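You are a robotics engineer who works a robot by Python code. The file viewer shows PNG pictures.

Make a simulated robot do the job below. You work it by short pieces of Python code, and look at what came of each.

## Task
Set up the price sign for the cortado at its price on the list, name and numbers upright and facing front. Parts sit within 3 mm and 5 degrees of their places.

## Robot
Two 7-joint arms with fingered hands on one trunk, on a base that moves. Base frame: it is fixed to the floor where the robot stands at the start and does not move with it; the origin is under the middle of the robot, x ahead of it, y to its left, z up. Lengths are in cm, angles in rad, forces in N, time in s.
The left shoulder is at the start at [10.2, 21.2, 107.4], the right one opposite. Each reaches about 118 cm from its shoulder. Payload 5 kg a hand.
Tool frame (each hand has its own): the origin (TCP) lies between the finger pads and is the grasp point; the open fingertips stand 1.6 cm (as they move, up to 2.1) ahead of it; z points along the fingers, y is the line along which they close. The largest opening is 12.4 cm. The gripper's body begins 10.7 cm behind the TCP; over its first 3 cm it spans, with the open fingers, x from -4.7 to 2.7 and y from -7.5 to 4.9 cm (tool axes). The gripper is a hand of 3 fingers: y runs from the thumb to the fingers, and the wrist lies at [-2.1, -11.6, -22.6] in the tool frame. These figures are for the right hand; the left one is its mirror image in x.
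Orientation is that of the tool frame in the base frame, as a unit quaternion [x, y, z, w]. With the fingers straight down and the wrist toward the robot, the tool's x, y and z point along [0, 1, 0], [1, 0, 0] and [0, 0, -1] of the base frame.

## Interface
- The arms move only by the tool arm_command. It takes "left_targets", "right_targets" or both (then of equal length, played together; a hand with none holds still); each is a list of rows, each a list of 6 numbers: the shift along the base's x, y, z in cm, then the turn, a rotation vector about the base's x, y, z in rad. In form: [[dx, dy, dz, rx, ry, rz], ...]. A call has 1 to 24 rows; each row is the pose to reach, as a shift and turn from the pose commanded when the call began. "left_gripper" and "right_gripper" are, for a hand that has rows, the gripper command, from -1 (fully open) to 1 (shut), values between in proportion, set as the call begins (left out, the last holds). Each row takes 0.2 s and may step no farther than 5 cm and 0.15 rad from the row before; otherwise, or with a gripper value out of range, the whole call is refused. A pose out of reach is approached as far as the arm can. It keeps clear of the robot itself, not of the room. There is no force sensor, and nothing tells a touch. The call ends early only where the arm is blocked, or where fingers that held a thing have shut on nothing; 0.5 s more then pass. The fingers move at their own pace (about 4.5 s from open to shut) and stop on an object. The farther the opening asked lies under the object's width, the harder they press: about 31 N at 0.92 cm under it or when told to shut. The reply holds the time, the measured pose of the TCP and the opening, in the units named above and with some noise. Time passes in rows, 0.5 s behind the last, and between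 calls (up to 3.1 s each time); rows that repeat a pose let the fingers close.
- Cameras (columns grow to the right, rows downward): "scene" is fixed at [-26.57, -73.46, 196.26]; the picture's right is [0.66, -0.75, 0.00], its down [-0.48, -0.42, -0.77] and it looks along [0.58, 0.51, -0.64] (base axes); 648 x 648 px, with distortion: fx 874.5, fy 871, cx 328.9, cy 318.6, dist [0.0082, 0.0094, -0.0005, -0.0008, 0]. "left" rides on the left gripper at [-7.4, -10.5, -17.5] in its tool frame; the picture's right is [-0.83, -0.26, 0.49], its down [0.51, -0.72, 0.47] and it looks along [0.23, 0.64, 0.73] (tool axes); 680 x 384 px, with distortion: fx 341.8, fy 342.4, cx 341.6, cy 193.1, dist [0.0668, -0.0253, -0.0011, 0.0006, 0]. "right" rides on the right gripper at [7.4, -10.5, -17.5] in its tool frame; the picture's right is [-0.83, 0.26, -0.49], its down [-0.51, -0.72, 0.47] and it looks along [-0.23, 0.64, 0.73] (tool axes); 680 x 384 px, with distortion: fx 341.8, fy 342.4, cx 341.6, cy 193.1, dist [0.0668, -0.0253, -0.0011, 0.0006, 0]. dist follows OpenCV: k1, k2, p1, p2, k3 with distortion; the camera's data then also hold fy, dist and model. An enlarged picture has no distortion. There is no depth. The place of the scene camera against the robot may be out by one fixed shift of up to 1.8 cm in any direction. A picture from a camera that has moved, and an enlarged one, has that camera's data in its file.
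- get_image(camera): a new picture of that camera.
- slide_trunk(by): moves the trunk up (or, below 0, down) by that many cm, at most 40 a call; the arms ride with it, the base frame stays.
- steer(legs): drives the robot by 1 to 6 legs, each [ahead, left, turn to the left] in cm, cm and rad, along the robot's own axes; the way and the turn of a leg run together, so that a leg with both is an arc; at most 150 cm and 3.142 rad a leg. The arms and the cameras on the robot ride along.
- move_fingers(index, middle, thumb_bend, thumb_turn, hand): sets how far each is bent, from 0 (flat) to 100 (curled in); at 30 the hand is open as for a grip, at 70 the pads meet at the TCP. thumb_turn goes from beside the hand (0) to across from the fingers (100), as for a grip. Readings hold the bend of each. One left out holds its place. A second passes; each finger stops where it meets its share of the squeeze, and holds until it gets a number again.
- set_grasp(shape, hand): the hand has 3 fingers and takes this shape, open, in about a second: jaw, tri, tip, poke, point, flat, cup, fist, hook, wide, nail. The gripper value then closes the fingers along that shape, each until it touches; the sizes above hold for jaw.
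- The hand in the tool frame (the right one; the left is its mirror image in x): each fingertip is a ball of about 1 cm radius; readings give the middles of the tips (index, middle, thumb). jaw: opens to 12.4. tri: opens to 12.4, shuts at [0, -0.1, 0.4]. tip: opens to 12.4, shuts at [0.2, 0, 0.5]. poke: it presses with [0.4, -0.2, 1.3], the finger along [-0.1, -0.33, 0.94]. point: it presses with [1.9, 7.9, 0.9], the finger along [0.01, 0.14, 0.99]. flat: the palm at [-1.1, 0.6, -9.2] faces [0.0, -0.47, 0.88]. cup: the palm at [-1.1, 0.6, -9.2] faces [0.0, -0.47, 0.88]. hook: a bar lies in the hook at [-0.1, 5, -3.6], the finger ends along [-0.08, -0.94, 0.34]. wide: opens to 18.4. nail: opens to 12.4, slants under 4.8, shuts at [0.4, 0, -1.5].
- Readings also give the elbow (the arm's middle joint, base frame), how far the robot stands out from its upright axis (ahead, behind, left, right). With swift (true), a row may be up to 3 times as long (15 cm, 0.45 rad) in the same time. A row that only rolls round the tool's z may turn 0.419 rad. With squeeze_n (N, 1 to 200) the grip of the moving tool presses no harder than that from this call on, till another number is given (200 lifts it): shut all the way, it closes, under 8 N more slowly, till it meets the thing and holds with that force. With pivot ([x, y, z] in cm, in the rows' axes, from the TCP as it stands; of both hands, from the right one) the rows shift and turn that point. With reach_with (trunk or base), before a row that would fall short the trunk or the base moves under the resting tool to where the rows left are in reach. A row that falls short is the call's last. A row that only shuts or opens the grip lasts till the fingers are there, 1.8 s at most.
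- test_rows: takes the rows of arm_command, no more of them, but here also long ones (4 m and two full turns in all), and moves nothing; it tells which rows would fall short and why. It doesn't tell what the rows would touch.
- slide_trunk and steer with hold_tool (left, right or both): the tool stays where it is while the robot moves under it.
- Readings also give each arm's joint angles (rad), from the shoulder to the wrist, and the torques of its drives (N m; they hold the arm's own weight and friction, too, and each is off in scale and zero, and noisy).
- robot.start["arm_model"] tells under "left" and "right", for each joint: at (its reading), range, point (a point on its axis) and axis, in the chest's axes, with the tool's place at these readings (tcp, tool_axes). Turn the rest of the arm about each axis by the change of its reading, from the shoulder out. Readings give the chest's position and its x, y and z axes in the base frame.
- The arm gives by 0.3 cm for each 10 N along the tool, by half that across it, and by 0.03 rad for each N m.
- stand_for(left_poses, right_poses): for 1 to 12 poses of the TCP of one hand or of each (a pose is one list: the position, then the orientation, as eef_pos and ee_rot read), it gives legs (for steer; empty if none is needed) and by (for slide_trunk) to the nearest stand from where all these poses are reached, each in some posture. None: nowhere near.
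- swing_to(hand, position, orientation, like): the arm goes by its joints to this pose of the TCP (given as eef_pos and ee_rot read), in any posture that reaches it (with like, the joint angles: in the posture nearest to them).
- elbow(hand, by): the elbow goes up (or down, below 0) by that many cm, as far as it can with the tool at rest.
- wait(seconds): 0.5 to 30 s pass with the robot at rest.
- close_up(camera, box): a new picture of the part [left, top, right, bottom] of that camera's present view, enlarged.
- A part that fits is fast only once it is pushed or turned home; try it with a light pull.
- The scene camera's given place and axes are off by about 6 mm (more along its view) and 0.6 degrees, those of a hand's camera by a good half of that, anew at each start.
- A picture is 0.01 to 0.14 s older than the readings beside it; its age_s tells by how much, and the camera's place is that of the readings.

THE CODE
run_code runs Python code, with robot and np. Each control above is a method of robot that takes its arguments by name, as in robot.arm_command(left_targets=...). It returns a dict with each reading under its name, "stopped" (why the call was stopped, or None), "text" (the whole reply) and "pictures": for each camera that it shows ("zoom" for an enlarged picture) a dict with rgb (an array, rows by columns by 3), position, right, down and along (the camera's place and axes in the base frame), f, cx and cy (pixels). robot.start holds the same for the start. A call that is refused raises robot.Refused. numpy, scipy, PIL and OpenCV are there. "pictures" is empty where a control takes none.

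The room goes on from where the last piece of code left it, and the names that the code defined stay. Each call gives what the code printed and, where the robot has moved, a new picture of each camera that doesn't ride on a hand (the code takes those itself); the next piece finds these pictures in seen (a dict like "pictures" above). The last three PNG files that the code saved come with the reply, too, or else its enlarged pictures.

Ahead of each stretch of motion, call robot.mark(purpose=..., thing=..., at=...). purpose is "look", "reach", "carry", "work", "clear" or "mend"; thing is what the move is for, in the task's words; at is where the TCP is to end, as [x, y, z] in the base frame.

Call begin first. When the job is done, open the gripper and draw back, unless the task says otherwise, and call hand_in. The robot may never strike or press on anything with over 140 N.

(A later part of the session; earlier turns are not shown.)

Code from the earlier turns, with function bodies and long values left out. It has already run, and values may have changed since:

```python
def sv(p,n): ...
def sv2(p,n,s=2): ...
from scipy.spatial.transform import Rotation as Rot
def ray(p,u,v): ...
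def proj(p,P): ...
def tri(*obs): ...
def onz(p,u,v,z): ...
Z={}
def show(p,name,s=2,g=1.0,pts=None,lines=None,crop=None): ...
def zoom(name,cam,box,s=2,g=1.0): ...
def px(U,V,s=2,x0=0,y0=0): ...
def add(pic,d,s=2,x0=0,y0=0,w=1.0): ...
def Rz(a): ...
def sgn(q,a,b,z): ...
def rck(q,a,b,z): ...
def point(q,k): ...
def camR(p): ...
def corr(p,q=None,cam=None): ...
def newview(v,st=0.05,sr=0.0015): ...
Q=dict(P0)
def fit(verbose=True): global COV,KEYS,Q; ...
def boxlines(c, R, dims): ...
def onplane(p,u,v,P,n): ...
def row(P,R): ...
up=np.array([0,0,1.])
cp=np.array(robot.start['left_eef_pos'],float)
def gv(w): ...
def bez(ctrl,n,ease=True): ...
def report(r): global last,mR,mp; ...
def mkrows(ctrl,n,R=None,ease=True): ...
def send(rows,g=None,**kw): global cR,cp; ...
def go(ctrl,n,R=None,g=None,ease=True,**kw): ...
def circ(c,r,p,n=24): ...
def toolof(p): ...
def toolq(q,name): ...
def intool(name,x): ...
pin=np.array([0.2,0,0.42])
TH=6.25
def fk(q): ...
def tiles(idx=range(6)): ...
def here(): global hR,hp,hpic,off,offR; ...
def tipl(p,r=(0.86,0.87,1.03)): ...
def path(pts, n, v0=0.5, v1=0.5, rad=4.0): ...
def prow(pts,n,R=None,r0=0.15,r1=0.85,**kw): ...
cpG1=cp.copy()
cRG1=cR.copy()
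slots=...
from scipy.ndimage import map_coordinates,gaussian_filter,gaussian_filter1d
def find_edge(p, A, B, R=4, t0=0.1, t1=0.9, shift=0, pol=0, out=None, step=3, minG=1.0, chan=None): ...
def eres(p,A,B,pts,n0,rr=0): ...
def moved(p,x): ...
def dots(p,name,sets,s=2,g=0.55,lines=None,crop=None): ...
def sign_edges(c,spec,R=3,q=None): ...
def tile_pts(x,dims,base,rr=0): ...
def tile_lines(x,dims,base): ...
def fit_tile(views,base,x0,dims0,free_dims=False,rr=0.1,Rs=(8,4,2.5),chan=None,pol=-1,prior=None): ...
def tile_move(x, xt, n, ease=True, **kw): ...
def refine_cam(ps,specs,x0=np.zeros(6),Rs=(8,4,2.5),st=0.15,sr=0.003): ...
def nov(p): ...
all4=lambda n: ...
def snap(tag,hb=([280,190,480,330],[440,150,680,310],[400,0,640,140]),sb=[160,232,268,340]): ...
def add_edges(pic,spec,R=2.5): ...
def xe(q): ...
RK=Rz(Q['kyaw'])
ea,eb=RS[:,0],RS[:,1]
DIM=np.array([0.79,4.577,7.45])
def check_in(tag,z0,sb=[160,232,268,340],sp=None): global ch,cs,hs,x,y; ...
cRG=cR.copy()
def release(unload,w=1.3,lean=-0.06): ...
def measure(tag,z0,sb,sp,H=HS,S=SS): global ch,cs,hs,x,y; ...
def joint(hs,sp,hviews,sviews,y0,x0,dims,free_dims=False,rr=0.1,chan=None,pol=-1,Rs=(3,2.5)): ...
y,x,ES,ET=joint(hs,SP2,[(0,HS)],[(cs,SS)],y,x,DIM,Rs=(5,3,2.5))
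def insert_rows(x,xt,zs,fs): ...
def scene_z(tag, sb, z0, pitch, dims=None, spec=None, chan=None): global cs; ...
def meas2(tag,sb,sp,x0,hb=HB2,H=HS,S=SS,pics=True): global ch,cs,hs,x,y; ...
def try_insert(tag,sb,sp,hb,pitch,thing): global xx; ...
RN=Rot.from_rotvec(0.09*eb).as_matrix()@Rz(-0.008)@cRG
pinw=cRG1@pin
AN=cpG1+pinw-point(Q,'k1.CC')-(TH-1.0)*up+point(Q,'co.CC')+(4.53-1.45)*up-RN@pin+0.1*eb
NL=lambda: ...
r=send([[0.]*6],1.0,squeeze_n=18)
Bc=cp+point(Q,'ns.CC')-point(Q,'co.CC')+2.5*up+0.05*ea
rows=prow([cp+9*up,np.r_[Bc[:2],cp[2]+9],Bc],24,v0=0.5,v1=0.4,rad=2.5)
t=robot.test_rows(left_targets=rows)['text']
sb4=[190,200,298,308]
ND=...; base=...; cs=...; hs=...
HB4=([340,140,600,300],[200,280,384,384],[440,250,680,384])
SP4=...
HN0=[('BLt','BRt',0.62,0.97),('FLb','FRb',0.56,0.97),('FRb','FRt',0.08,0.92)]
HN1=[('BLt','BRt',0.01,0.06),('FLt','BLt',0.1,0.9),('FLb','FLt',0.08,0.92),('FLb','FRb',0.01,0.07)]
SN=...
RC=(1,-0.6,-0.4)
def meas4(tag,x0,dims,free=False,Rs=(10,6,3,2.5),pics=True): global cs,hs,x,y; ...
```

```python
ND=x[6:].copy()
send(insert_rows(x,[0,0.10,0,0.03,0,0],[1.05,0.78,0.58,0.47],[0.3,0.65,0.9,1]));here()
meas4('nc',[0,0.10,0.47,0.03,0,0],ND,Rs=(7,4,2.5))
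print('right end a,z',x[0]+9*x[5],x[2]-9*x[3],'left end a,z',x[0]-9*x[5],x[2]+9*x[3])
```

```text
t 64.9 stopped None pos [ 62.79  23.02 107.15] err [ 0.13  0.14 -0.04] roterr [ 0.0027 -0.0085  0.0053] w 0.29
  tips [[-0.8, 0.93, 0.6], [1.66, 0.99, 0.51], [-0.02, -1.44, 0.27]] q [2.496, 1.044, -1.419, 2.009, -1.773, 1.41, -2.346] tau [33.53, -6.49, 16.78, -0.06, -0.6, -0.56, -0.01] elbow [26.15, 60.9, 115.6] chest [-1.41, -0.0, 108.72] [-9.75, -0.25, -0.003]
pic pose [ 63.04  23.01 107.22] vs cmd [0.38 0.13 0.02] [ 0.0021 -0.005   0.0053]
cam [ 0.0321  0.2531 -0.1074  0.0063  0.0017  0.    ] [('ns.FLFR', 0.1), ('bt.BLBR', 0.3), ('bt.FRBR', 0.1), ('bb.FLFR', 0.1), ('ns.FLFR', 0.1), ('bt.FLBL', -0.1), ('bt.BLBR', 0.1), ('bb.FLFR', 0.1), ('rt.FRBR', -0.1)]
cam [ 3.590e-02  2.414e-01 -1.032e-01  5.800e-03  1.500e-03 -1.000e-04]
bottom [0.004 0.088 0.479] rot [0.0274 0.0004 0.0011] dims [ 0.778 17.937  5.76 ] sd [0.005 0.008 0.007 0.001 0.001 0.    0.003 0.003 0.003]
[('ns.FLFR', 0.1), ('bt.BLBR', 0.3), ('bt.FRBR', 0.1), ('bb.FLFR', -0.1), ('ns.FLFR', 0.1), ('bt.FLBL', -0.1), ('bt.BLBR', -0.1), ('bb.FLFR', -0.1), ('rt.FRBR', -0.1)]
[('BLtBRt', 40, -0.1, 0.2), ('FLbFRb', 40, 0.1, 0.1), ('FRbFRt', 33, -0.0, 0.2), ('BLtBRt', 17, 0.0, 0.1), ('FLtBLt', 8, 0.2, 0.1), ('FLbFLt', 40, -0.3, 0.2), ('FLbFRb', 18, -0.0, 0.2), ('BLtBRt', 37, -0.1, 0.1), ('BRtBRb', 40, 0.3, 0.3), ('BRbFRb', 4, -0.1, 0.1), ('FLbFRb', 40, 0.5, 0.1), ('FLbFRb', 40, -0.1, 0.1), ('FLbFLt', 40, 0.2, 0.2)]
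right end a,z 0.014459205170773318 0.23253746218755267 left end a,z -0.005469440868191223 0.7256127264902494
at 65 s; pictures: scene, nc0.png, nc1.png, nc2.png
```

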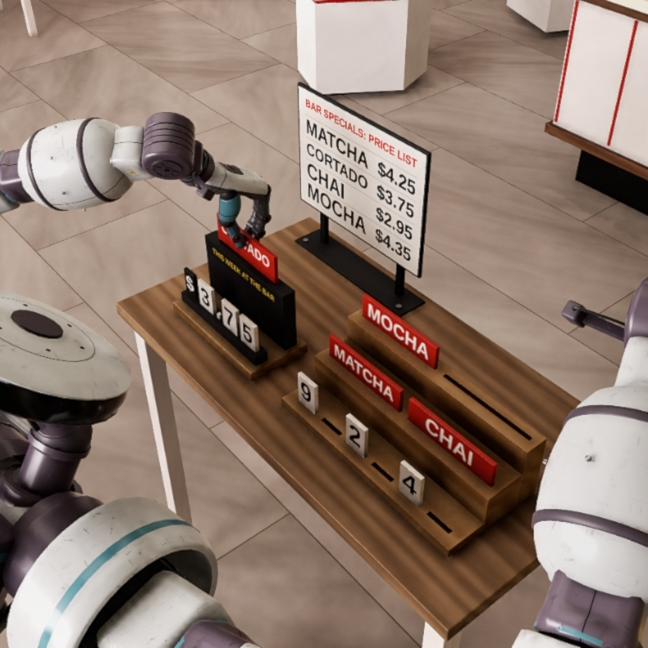

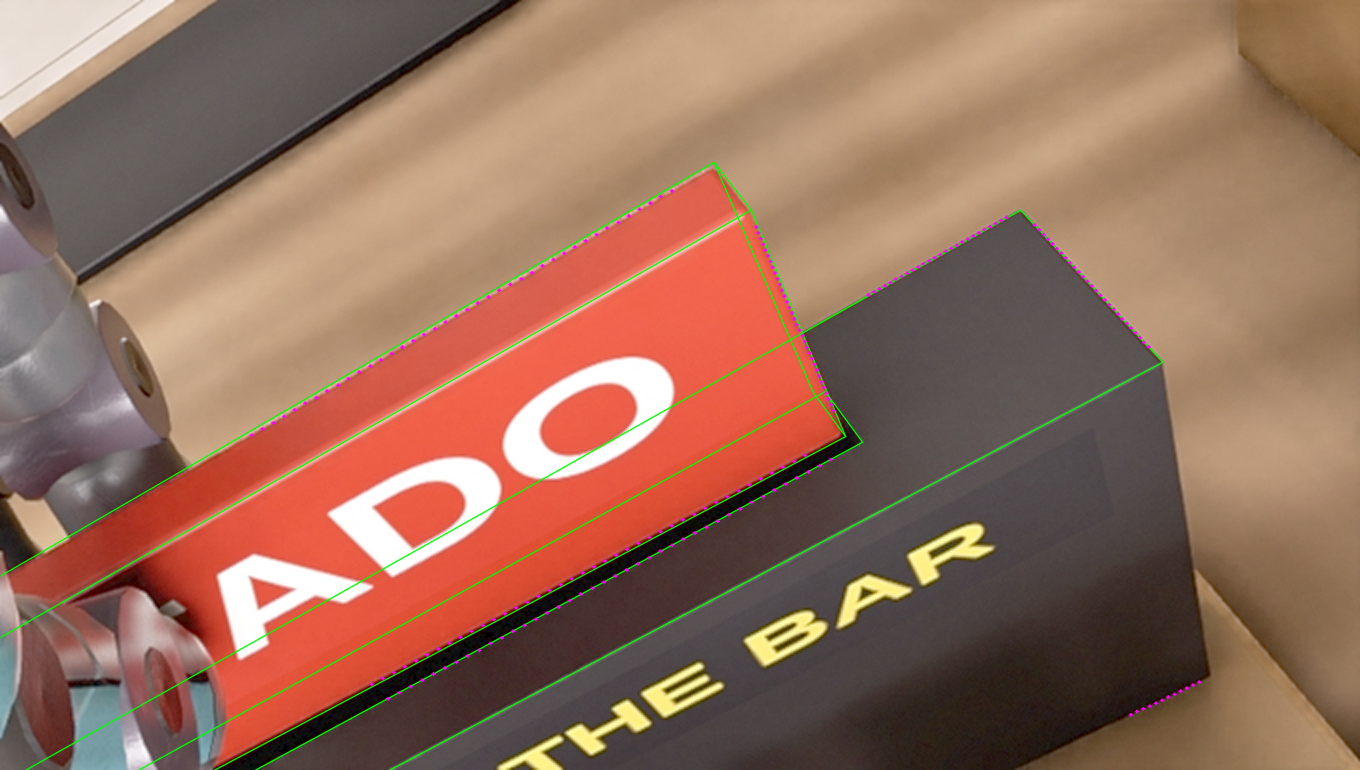

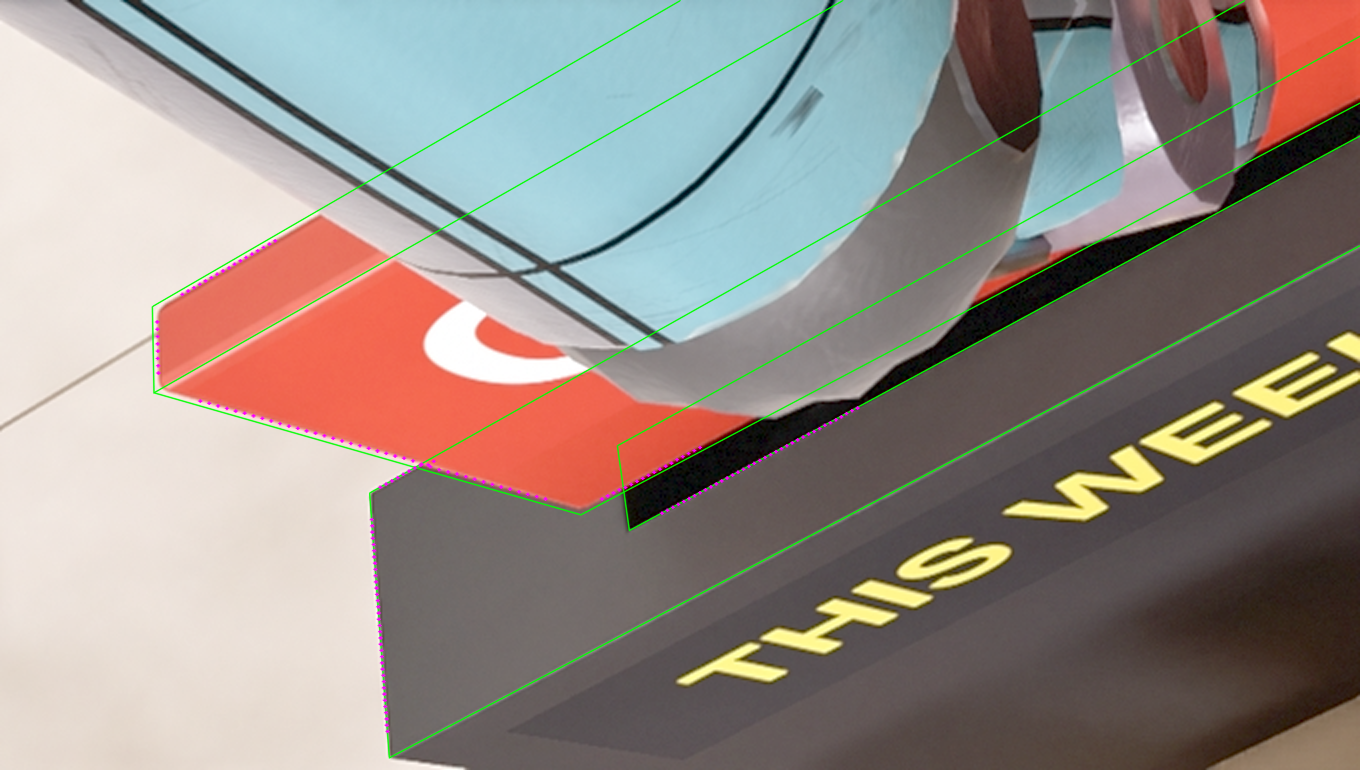

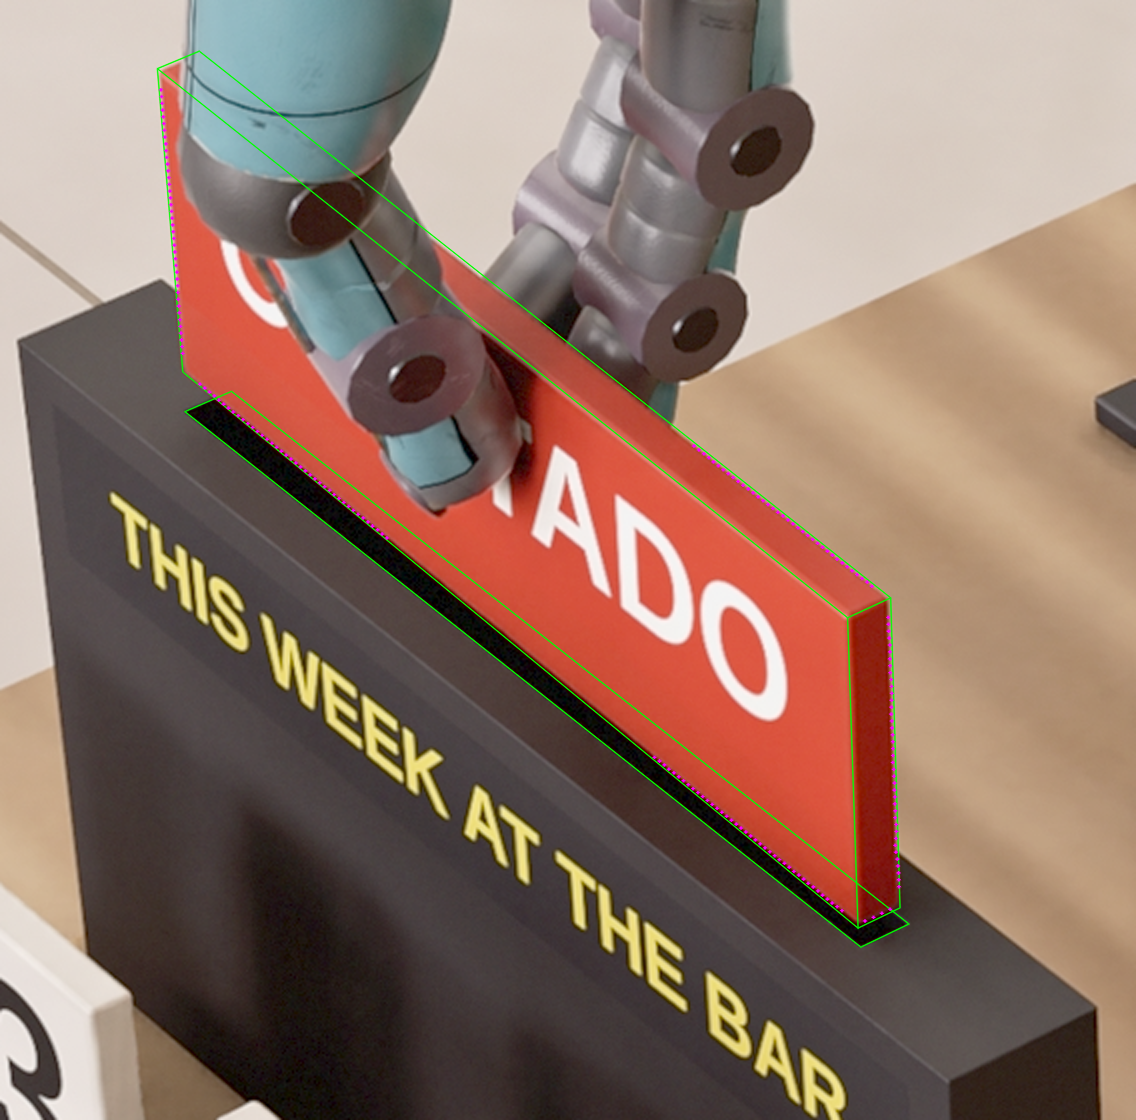

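```python
def pose_rows(x,xs): return [insert_rows(x,xt,[xt[2]],[1])[0] for xt in xs]
tau0=np.array(last['left_joint torques'])
send(pose_rows(x,[[-0.012,b,z,x[3],x[4],x[5]] for z,b in[(0.32,0.08),(0.16,0.06),(0.02,0.0),(-0.13,-0.025),(-0.3,-0.025),(-0.5,-0.01)]]));here()
dt=np.array(last['left_joint torques'])-tau0;print('dtau',dt.round(1))
HN0i=[('BLt','BRt',0.62,0.97),('FRb','FRt',0.3,0.92)]
HN1i=[('BLt','BRt',0.01,0.06),('FLt','BLt',0.1,0.9),('FLb','FLt',0.3,0.92)]
SNi=[('BLt','BRt',0.72,0.98),('BRt','BRb',0.05,0.7),('FLb','FLt',0.3,0.95)]
SP4i=[SP4[0][1:]+[('bt.F',0.6,0.6001)][:0],SP4[1][1:],SP4[2]]
def meas4i(tag,x0):
    global hs,cs,x,y
    hs,cs=snap(tag,hb=HB4,sb=sb4)
    y,_=refine_cam(hs,SP4i,np.zeros(6),Rs=(8,4,2.5))
    y,x,ES,ET=joint(hs,SP4i,[(0,HN0i),(1,HN1i)],[(cs,SNi)],y,np.array(x0,float),ND,False,Rs=(8,4,2.5),chan=RC)
    for i in(0,1): dots(moved(hs[i],y),f'o{i}',[e[3] for e in ET if isinstance(e[0],int) and e[0]==i]+[e[3] for e in ES if e[0]==i],1)
    dots(cs,'o2',[e[3] for e in ET if e[0] is cs],2,crop=(80,40,648,600))
    print('right end a,z',x[0]+9*x[5],x[2]-9*x[3],'left end a,z',x[0]-9*x[5],x[2]+9*x[3])
meas4i('nd',[0,0,-0.5,0.027,0,0])
if x[2]+9*x[3]<-0.13 and x[2]-9*x[3]<-0.4 and dt[2]>-1.5:
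    robot.mark(purpose='work',thing='CORTADO name plate',at=[float(v) for v in hp-0.9*up])
    send(insert_rows(x,[-0.005,0,0,0,0,0],[-0.75,-1.0,-1.25,-1.48,-1.65],[0.35,0.7,1,1,1]));here()
    print('dtau',(np.array(last['left_joint torques'])-tau0).round(1))
    meas4i('ne',[0,0,-1.35,0,0,0])
```

```text
t 66.4 stopped None pos [ 62.7   23.05 106.17] err [ 0.07  0.26 -0.05] roterr [-0.0001 -0.0083  0.0052] w 0.29
  tips [[-0.8, 0.93, 0.6], [1.66, 0.99, 0.51], [-0.02, -1.44, 0.27]] q [2.482, 1.049, -1.422, 2.021, -1.787, 1.4, -2.337] tau [33.78, -5.95, 16.57, 0.21, -0.74, -0.48, -0.01] elbow [26.06, 60.98, 115.43] chest [-1.42, 0.01, 108.72] [-9.75, -0.25, -0.003]
pic pose [ 62.93  22.86 106.21] vs cmd [ 0.3   0.08 -0.01] [ 0.003  -0.0063  0.0049]
dtau [ 0.2  0.5 -0.2  0.3 -0.1  0.1  0. ]
cam [-0.114   0.3135 -0.053   0.0063  0.0038 -0.0018] [('bt.BLBR', 0.1), ('bt.FRBR', 0.1), ('bb.FLFR', -0.1), ('bt.FLBL', -0.1), ('bt.BLBR', 0.0), ('bb.FLFR', 0.1), ('rt.FRBR', -0.1)]
cam [-0.101   0.2888 -0.0436  0.0054  0.0035 -0.0016]
bottom [-0.042  0.028 -0.555] rot [ 0.026  -0.0025  0.001 ] dims [ 0.777 17.936  5.759] sd [0.011 0.009 0.008 0.001 0.002 0.001 0.003 0.003 0.003]
[('bt.BLBR', 0.2), ('bt.FRBR', 0.1), ('bb.FLFR', 0.0), ('bt.FLBL', -0.1), ('bt.BLBR', -0.0), ('bb.FLFR', 0.1), ('rt.FRBR', -0.1)]
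[('BLtBRt', 40, -0.2, 0.2), ('FRbFRt', 24, 0.1, 0.3), ('BLtBRt', 17, 0.0, 0.1), ('FLtBLt', 8, 0.0, 0.1), ('FLbFLt', 40, -0.1, 0.1), ('BLtBRt', 37, 0.1, 0.1), ('BRtBRb', 32, 0.0, 0.2), ('FLbFLt', 31, 0.0, 0.2)]
right end a,z -0.033262738247174156 -0.7882209529806546 left end a,z -0.0511347396842602 -0.32096032341891967
t 67.6 stopped None pos [ 62.84  23.03 105.26] err [0.14 0.16 0.14] roterr [ 0.0061 -0.0048  0.0048] w 0.29
  tips [[-0.8, 0.93, 0.6], [1.66, 0.99, 0.51], [-0.02, -1.44, 0.27]] q [2.463, 1.059, -1.421, 2.021, -1.782, 1.379, -2.335] tau [31.24, -5.56, 15.01, 1.04, -0.43, -0.26, 0.02] elbow [25.88, 60.96, 114.17] chest [-1.44, 0.01, 108.73] [-9.75, -0.25, -0.003]
pic pose [ 62.8   22.97 105.41] vs cmd [0.11 0.1  0.29] [ 0.0067 -0.0052  0.004 ]
dtau [-2.3  0.9 -1.8  1.1  0.2  0.3  0. ]
cam [-0.1032  0.1521  0.1206  0.0043  0.0034 -0.0021] [('bt.BLBR', 0.1), ('bt.FRBR', 0.1), ('bb.FLFR', 0.1), ('bt.FLBL', -0.1), ('bt.BLBR', -0.0), ('bb.FLFR', 0.1), ('rt.FRBR', -0.1)]
cam [-0.1092  0.1522  0.1194  0.0042  0.0035 -0.0023]
bottom [-0.035 -0.019 -1.389] rot [0.0015 0.0057 0.0009] dims [ 0.778 17.936  5.759] sd [0.011 0.008 0.008 0.001 0.002 0.001 0.003 0.003 0.003]
[('bt.BLBR', 0.2), ('bt.FRBR', 0.1), ('bb.FLFR', 0.1), ('bt.FLBL', 0.1), ('bt.BLBR', -0.1), ('bb.FLFR', 0.1), ('rt.FRBR', -0.1)]
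[('BLtBRt', 40, -0.1, 0.1), ('FRbFRt', 24, 0.1, 0.3), ('BLtBRt', 17, 0.0, 0.1), ('FLtBLt', 8, 0.0, 0.1), ('FLbFLt', 40, -0.1, 0.1), ('BLtBRt', 36, 0.1, 0.1), ('BRtBRb', 32, 0.1, 0.4), ('FLbFLt', 31, 0.3, 0.2)]
right end a,z -0.027106100335611956 -1.4026860614481205 left end a,z -0.0429252099922802 -1.3751770073555742
at 68 s; pictures: scene, o0.png, o1.png, o2.png
```

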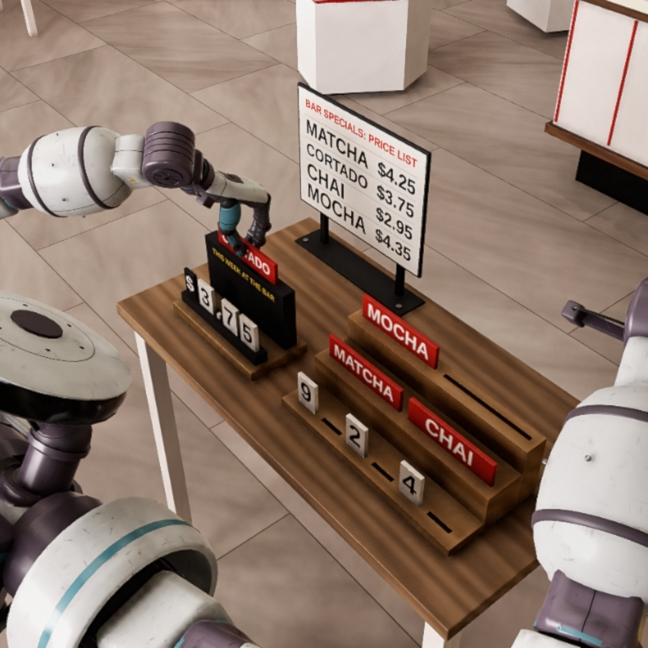

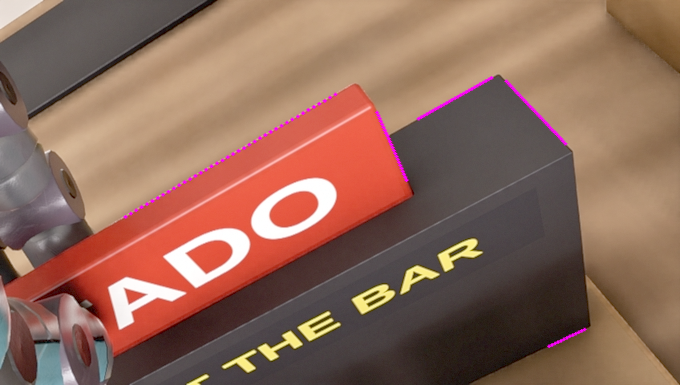

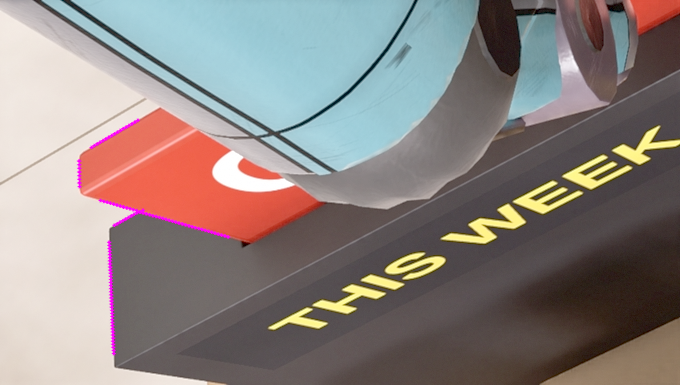

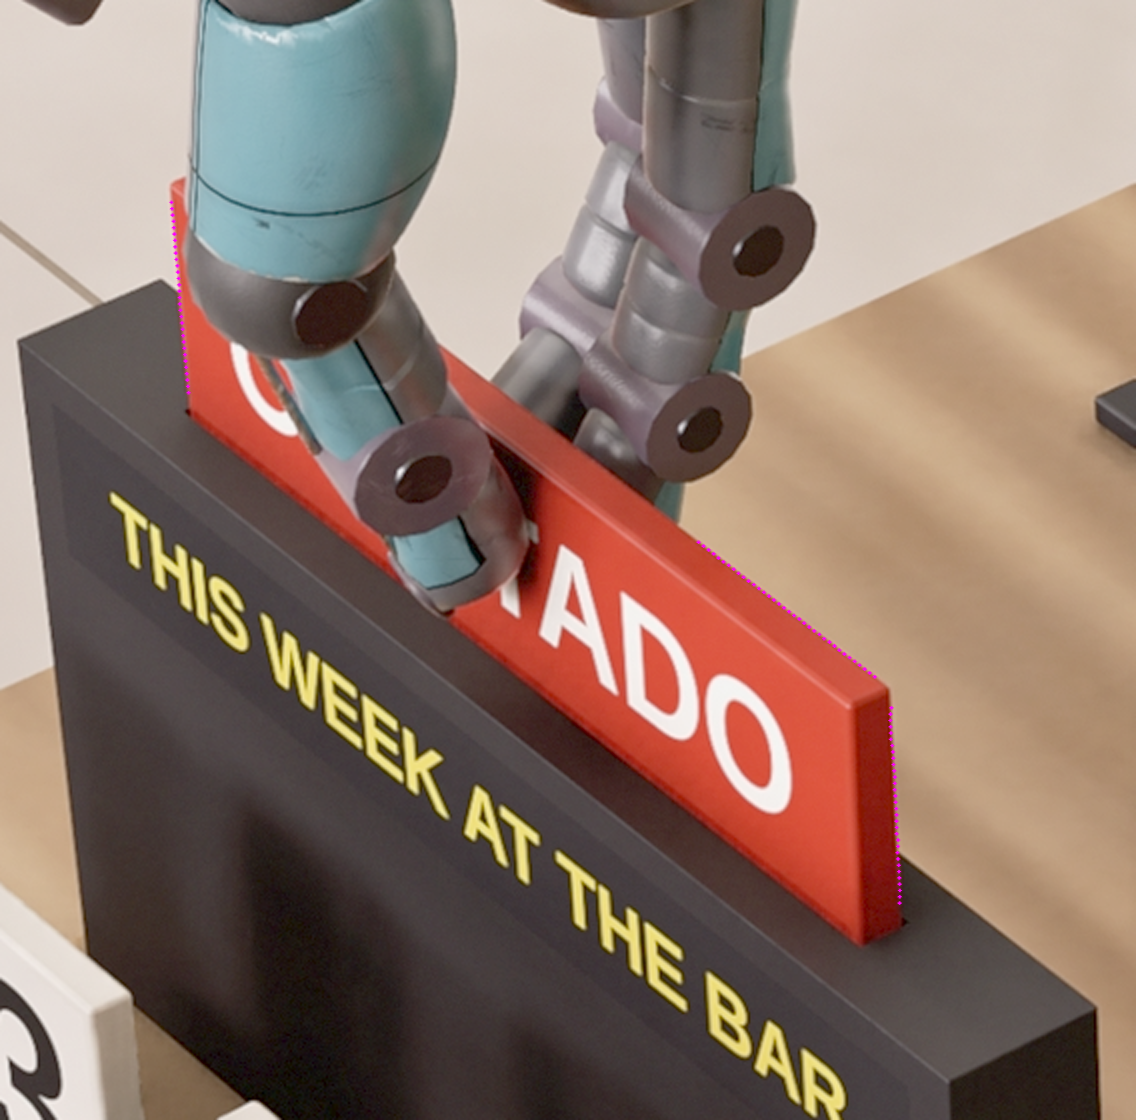

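```python
rows=[[0,0,0.2,0,0,0],[0,0,0.3,0,0,0]]+[[float(v) for v in np.r_[z*up+a*ea,0,0,0]] for z,a in[(0.9,0),(2.1,0),(3.9,-0.1),(6.1,-0.7),(8.4,-1.8),(10.5,-3.2),(12.1,-4.6),(13.2,-5.7),(13.8,-6.3),(14,-6.5)]]
t=robot.test_rows(left_targets=rows)['text'];print(t)
robot.mark(purpose='clear',thing='CORTADO name plate',at=[float(v) for v in hp+np.array(rows[-1][:3])])
send(rows,-1.0);here()
cs=corr(zoom('f1','scene',[175,250,283,358],0));L=[]
for n in('d1','d2','d3'):
    base=point(Q,n+'.CC');x0=np.array([0,0,-1.65,0,0,0.])
    print(n);xx,E=fit_tile([(cs,[('BLt','BRt',0.08,0.92),('FLt','BLt',0.1,0.9),('BRt','BRb',0.03,0.2 if n=='d2' else 0.62),('FLb','FLt',0.85 if n=='d3' else 0.45,0.97)])],base,x0,DIM,Rs=(5,3,2.5),prior=np.array([.04,.04,.5,.01,.05,.01]))
    L+=tile_lines(x0,DIM,base)
show(cs,'f1',2,0.6,lines=L)
base=point(Q,'ns.CC');cs=corr(zoom('f2','scene',[165,210,330,375],2,0.7))
xx,E=fit_tile([(cs,[('BLt','BRt',0.03,0.97),('BRt','BRb',0.05,0.7),('FLb','FLt',0.3,0.95)])],base,np.array([0,0,-1.39,0,0,0.]),ND,Rs=(5,3,2.5),chan=RC,prior=np.array([.04,.04,.5,.01,.05,.003]))
# profile across the slots' back walls in the first picture, as depth on the wall
for pic in('l1','l2'):
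  c=corr(Z[pic]);g=c['rgb'].astype(float).mean(2)
  for n in('d3','ns') if pic=='l1' else('d3',):
    ds=np.arange(-0.6,3.01,0.15)
    print(pic,n,[(round(float(d),2),int(np.mean(map_coordinates(g,proj(c,[point(Q,n+'.BR')-d*up+b*eb for b in np.linspace(1.0,2.2,20)]).T[::-1],order=1)))) for d in ds])
show(corr(hpic),'l',2,0.7)
```

```text
every row is in reach
left fingertips at the last pose, as now bent (base frame): [[57.2, 23.2, 118.7], [57.6, 25.5, 118.7], [55.0, 24.4, 118.8]]
t 70.5 stopped None pos [ 56.4   24.1  119.11] err [ 0.11  0.12 -0.01] roterr [ 0.0061 -0.0048  0.0048] w 11.66
  tips [[-0.85, 7.06, 0.32], [1.56, 7.19, 0.58], [0.01, -7.29, 0.22]] q [2.635, 1.049, -1.295, 1.986, -1.588, 1.593, -2.368] tau [30.32, -10.46, 13.67, -1.85, -0.56, -0.37, -0.04] elbow [24.15, 61.02, 119.32] chest [-1.47, -0.04, 108.76] [-9.75, -0.25, -0.003]
pic pose [ 56.5   24.04 119.2 ] vs cmd [0.21 0.06 0.08] [ 0.0066 -0.0043  0.0057]
d1
bottom a,b,z [ 0.014 -0.008 -1.771] rot [-0.0006 -0.0012  0.007 ] dims [0.79  4.577 7.45 ]
 sd [0.027 0.039 0.043 0.006 0.004 0.003 0.002 0.002 0.002]
 edges [('BLtBRt', 28, -0.03, 0.21), ('FLtBLt', 4, 0.05, 0.09), ('BRtBRb', 35, 0.04, 0.25), ('FLbFLt', 31, 0.04, 0.1)]
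d2
bottom a,b,z [ 0.012 -0.008 -1.775] rot [0.0001 0.0038 0.0036] dims [0.79  4.577 7.45 ]
 sd [0.031 0.039 0.046 0.006 0.005 0.003 0.002 0.002 0.002]
 edges [('BLtBRt', 30, 0.04, 0.09), ('FLtBLt', 4, -0.13, 0.18), ('BRtBRb', 7, 0.01, 0.11), ('FLbFLt', 31, 0.05, 0.13)]
d3
bottom a,b,z [ 0.012 -0.009 -1.739] rot [-0.0003  0.0017  0.0047] dims [0.79  4.577 7.45 ]
 sd [0.031 0.039 0.047 0.006 0.004 0.003 0.002 0.002 0.002]
 edges [('BLtBRt', 31, 0.02, 0.14), ('FLtBLt', 4, -0.14, 0.09), ('BRtBRb', 35, 0.03, 0.14), ('FLbFLt', 7, 0.05, 0.07)]
bottom a,b,z [-0.051  0.017 -1.368] rot [-0.0034 -0.0015 -0.0015] dims [ 0.778 17.936  5.759]
 sd [0.052 0.051 0.053 0.003 0.011 0.001 0.002 0.002 0.002]
 edges [('BLtBRt', 40, -0.0, 0.07), ('BRtBRb', 21, 0.0, 0.6), ('FLbFLt', 20, 0.13, 0.35)]
l1 d3 [(-0.6, 34), (-0.45, 35), (-0.3, 43), (-0.15, 58), (0.0, 70), (0.15, 60), (0.3, 37), (0.45, 16), (0.6, 6), (0.75, 5), (0.9, 5), (1.05, 4), (1.2, 3), (1.35, 3), (1.5, 2), (1.65, 2), (1.8, 1), (1.95, 2), (2.1, 5), (2.25, 7), (2.4, 7), (2.55, 5), (2.7, 3), (2.85, 3), (3.0, 3)]
l1 ns [(-0.6, 43), (-0.45, 43), (-0.3, 43), (-0.15, 44), (0.0, 37), (0.15, 3), (0.3, 2), (0.45, 2), (0.6, 2), (0.75, 1), (0.9, 1), (1.05, 1), (1.2, 1), (1.35, 5), (1.5, 23), (1.65, 11), (1.8, 11), (1.95, 13), (2.1, 13), (2.25, 14), (2.4, 14), (2.55, 15), (2.7, 15), (2.85, 36), (3.0, 45)]
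l2 d3 [(-0.6, 33), (-0.45, 36), (-0.3, 46), (-0.15, 59), (0.0, 66), (0.15, 56), (0.3, 38), (0.45, 20), (0.6, 8), (0.75, 3), (0.9, 3), (1.05, 3), (1.2, 3), (1.35, 2), (1.5, 2), (1.65, 2), (1.8, 2), (1.95, 4), (2.1, 7), (2.25, 8), (2.4, 7), (2.55, 5), (2.7, 3), (2.85, 2), (3.0, 2)]
at 74 s; pictures: scene, f1.png, f2.png, l.png
```

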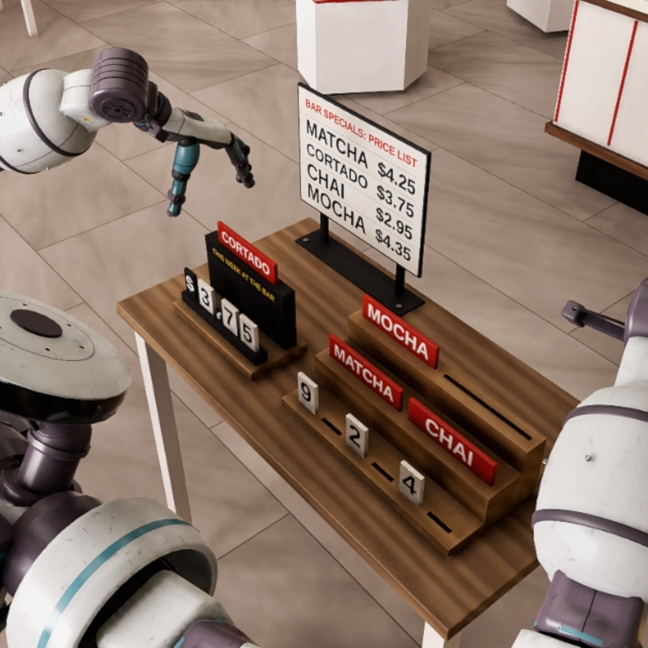

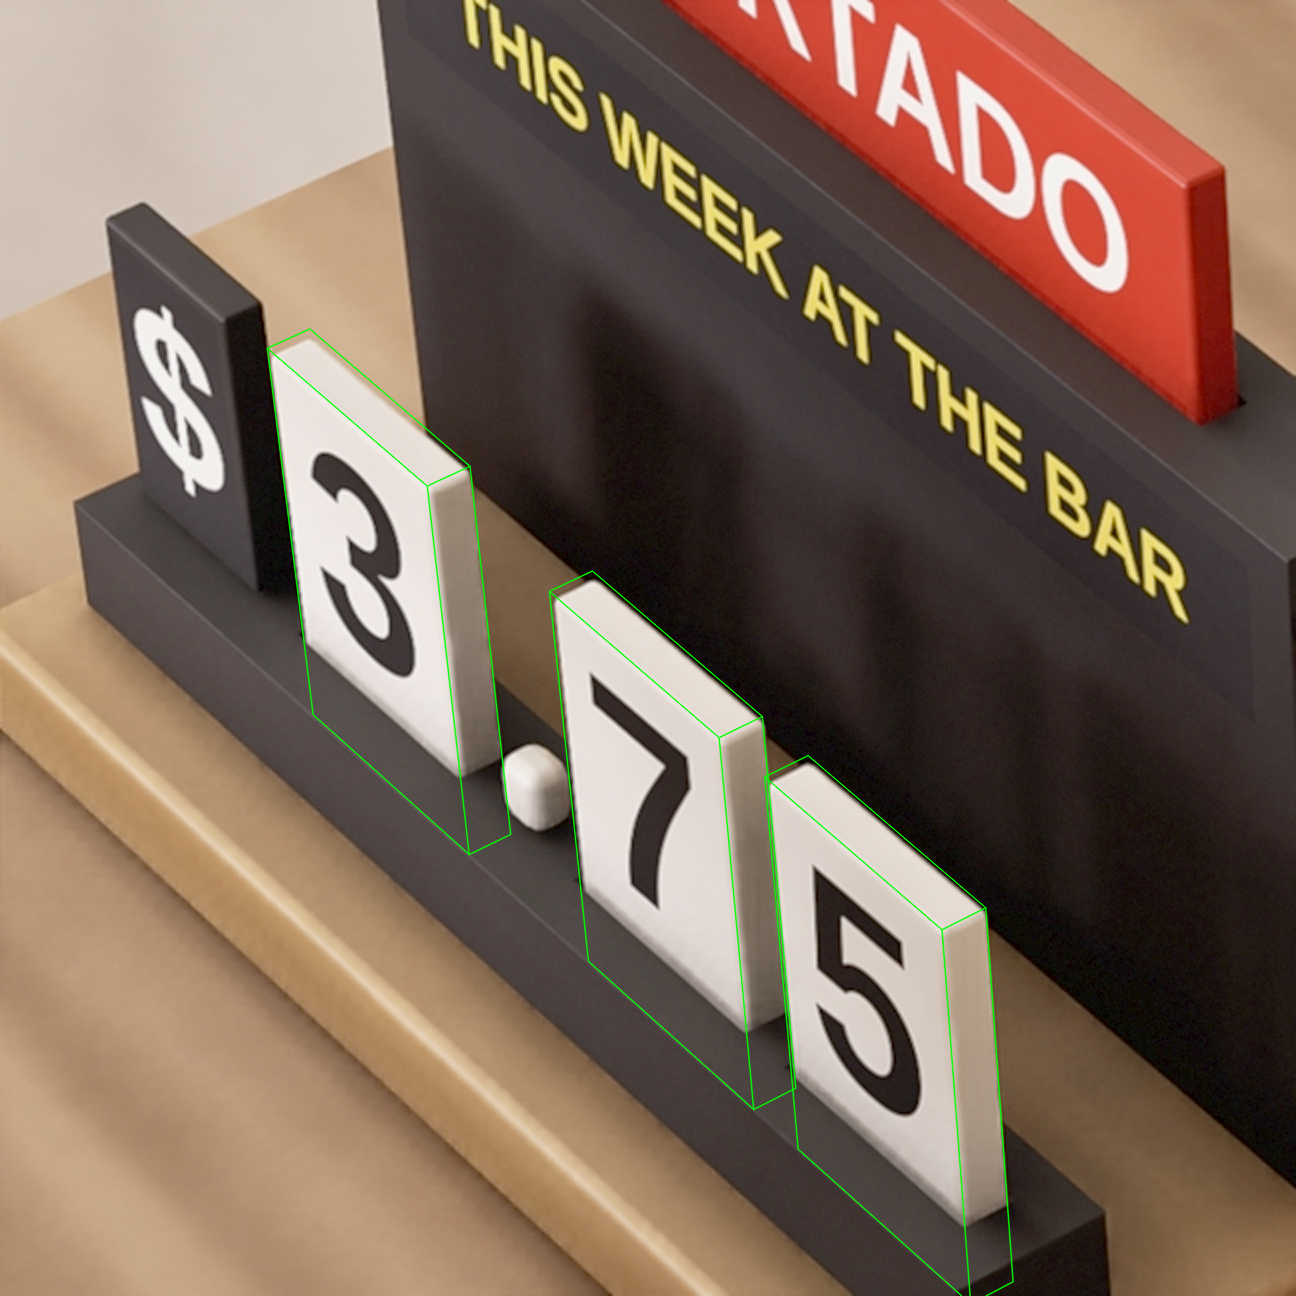

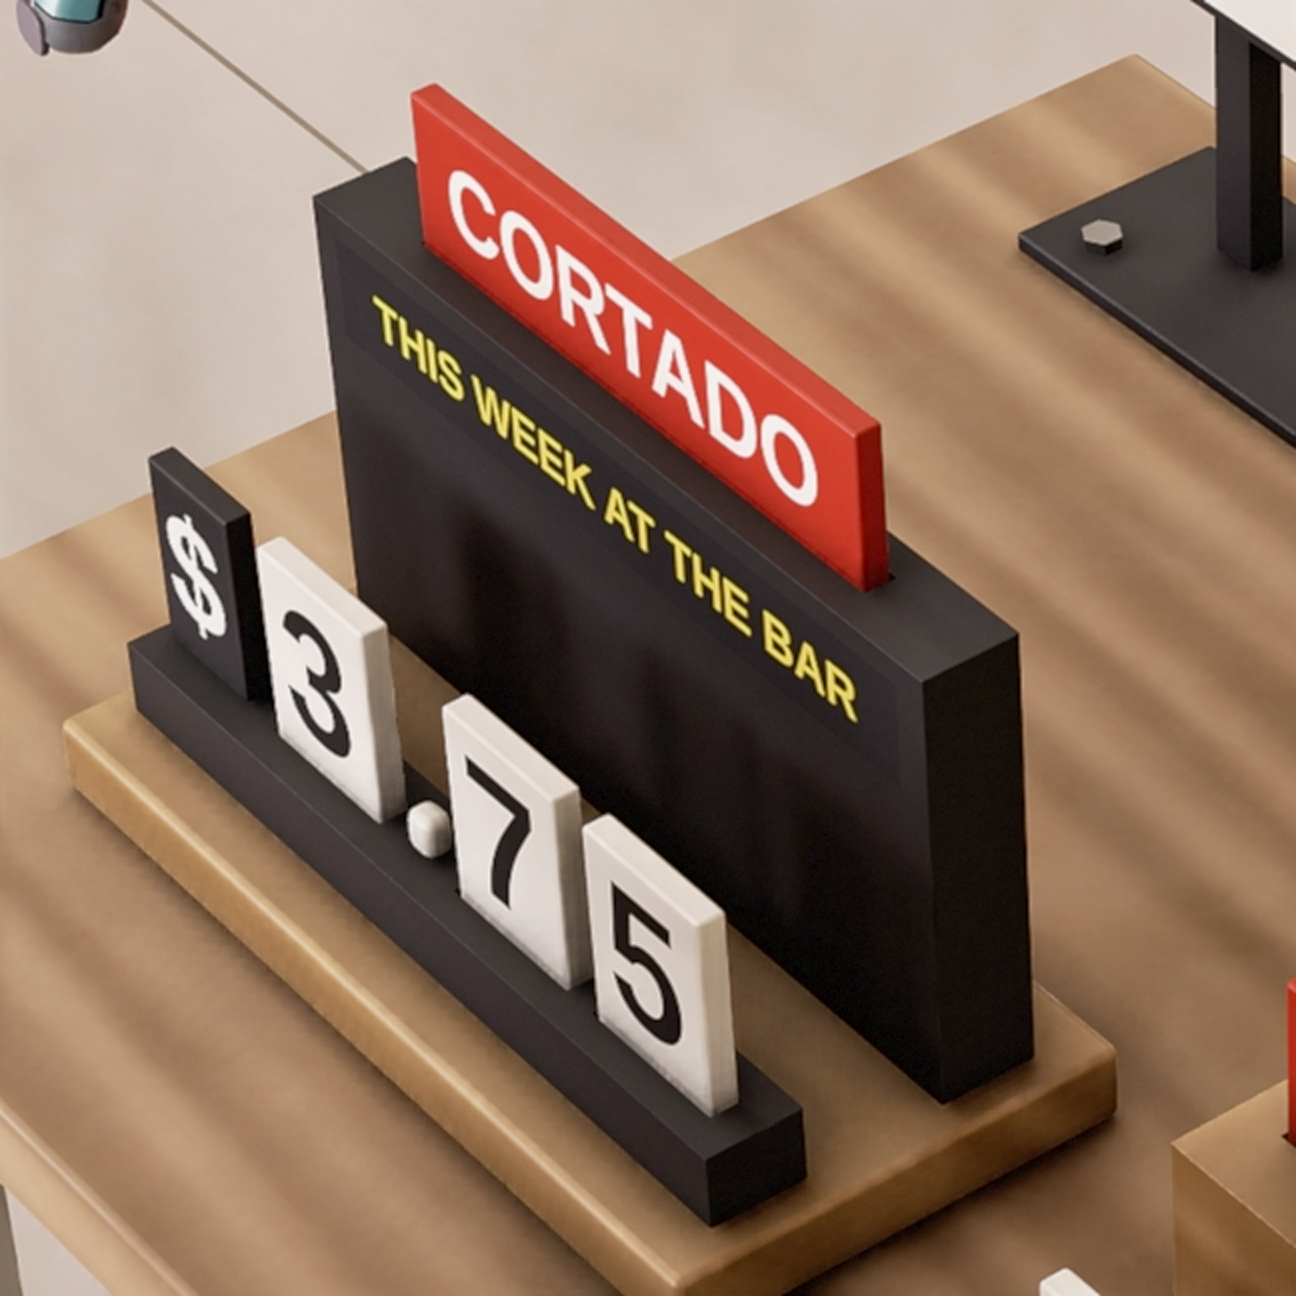

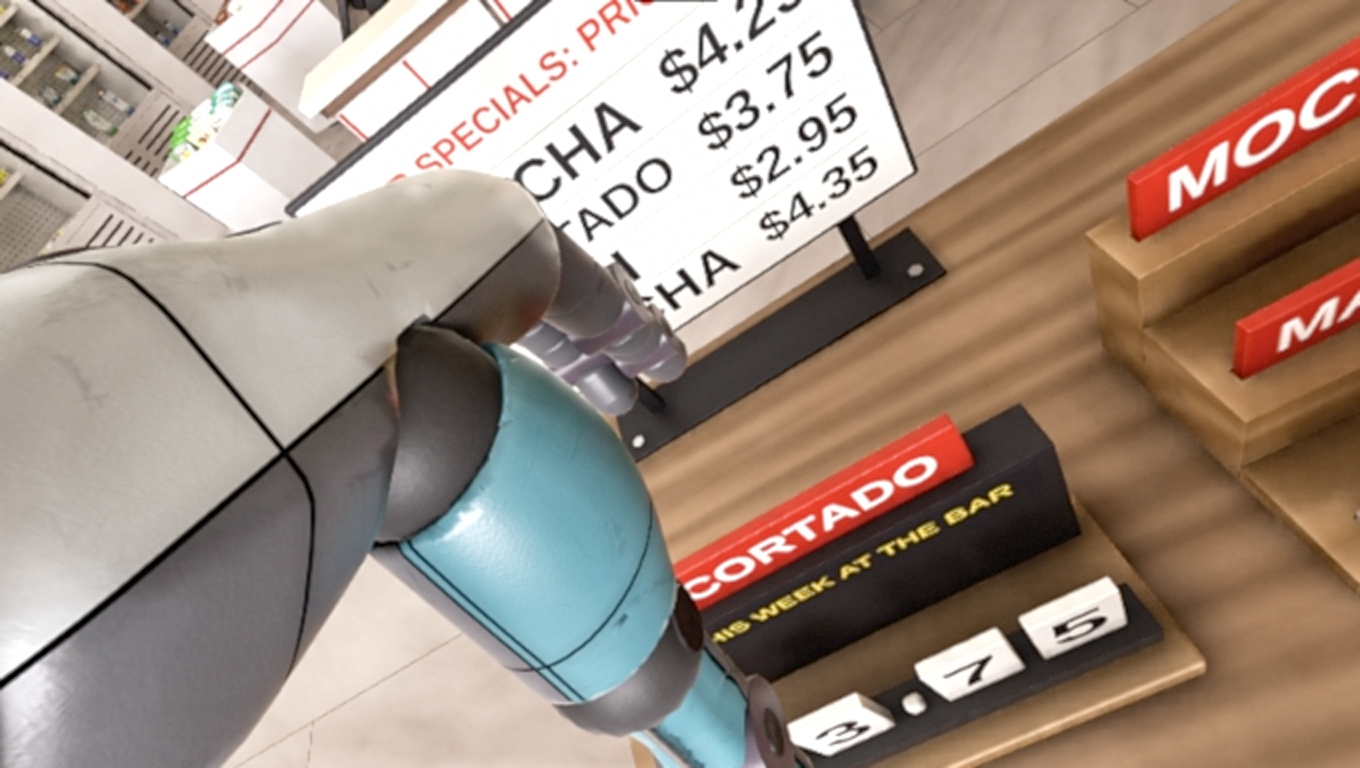

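Request:
hand_in()

```text
Handed in.
```

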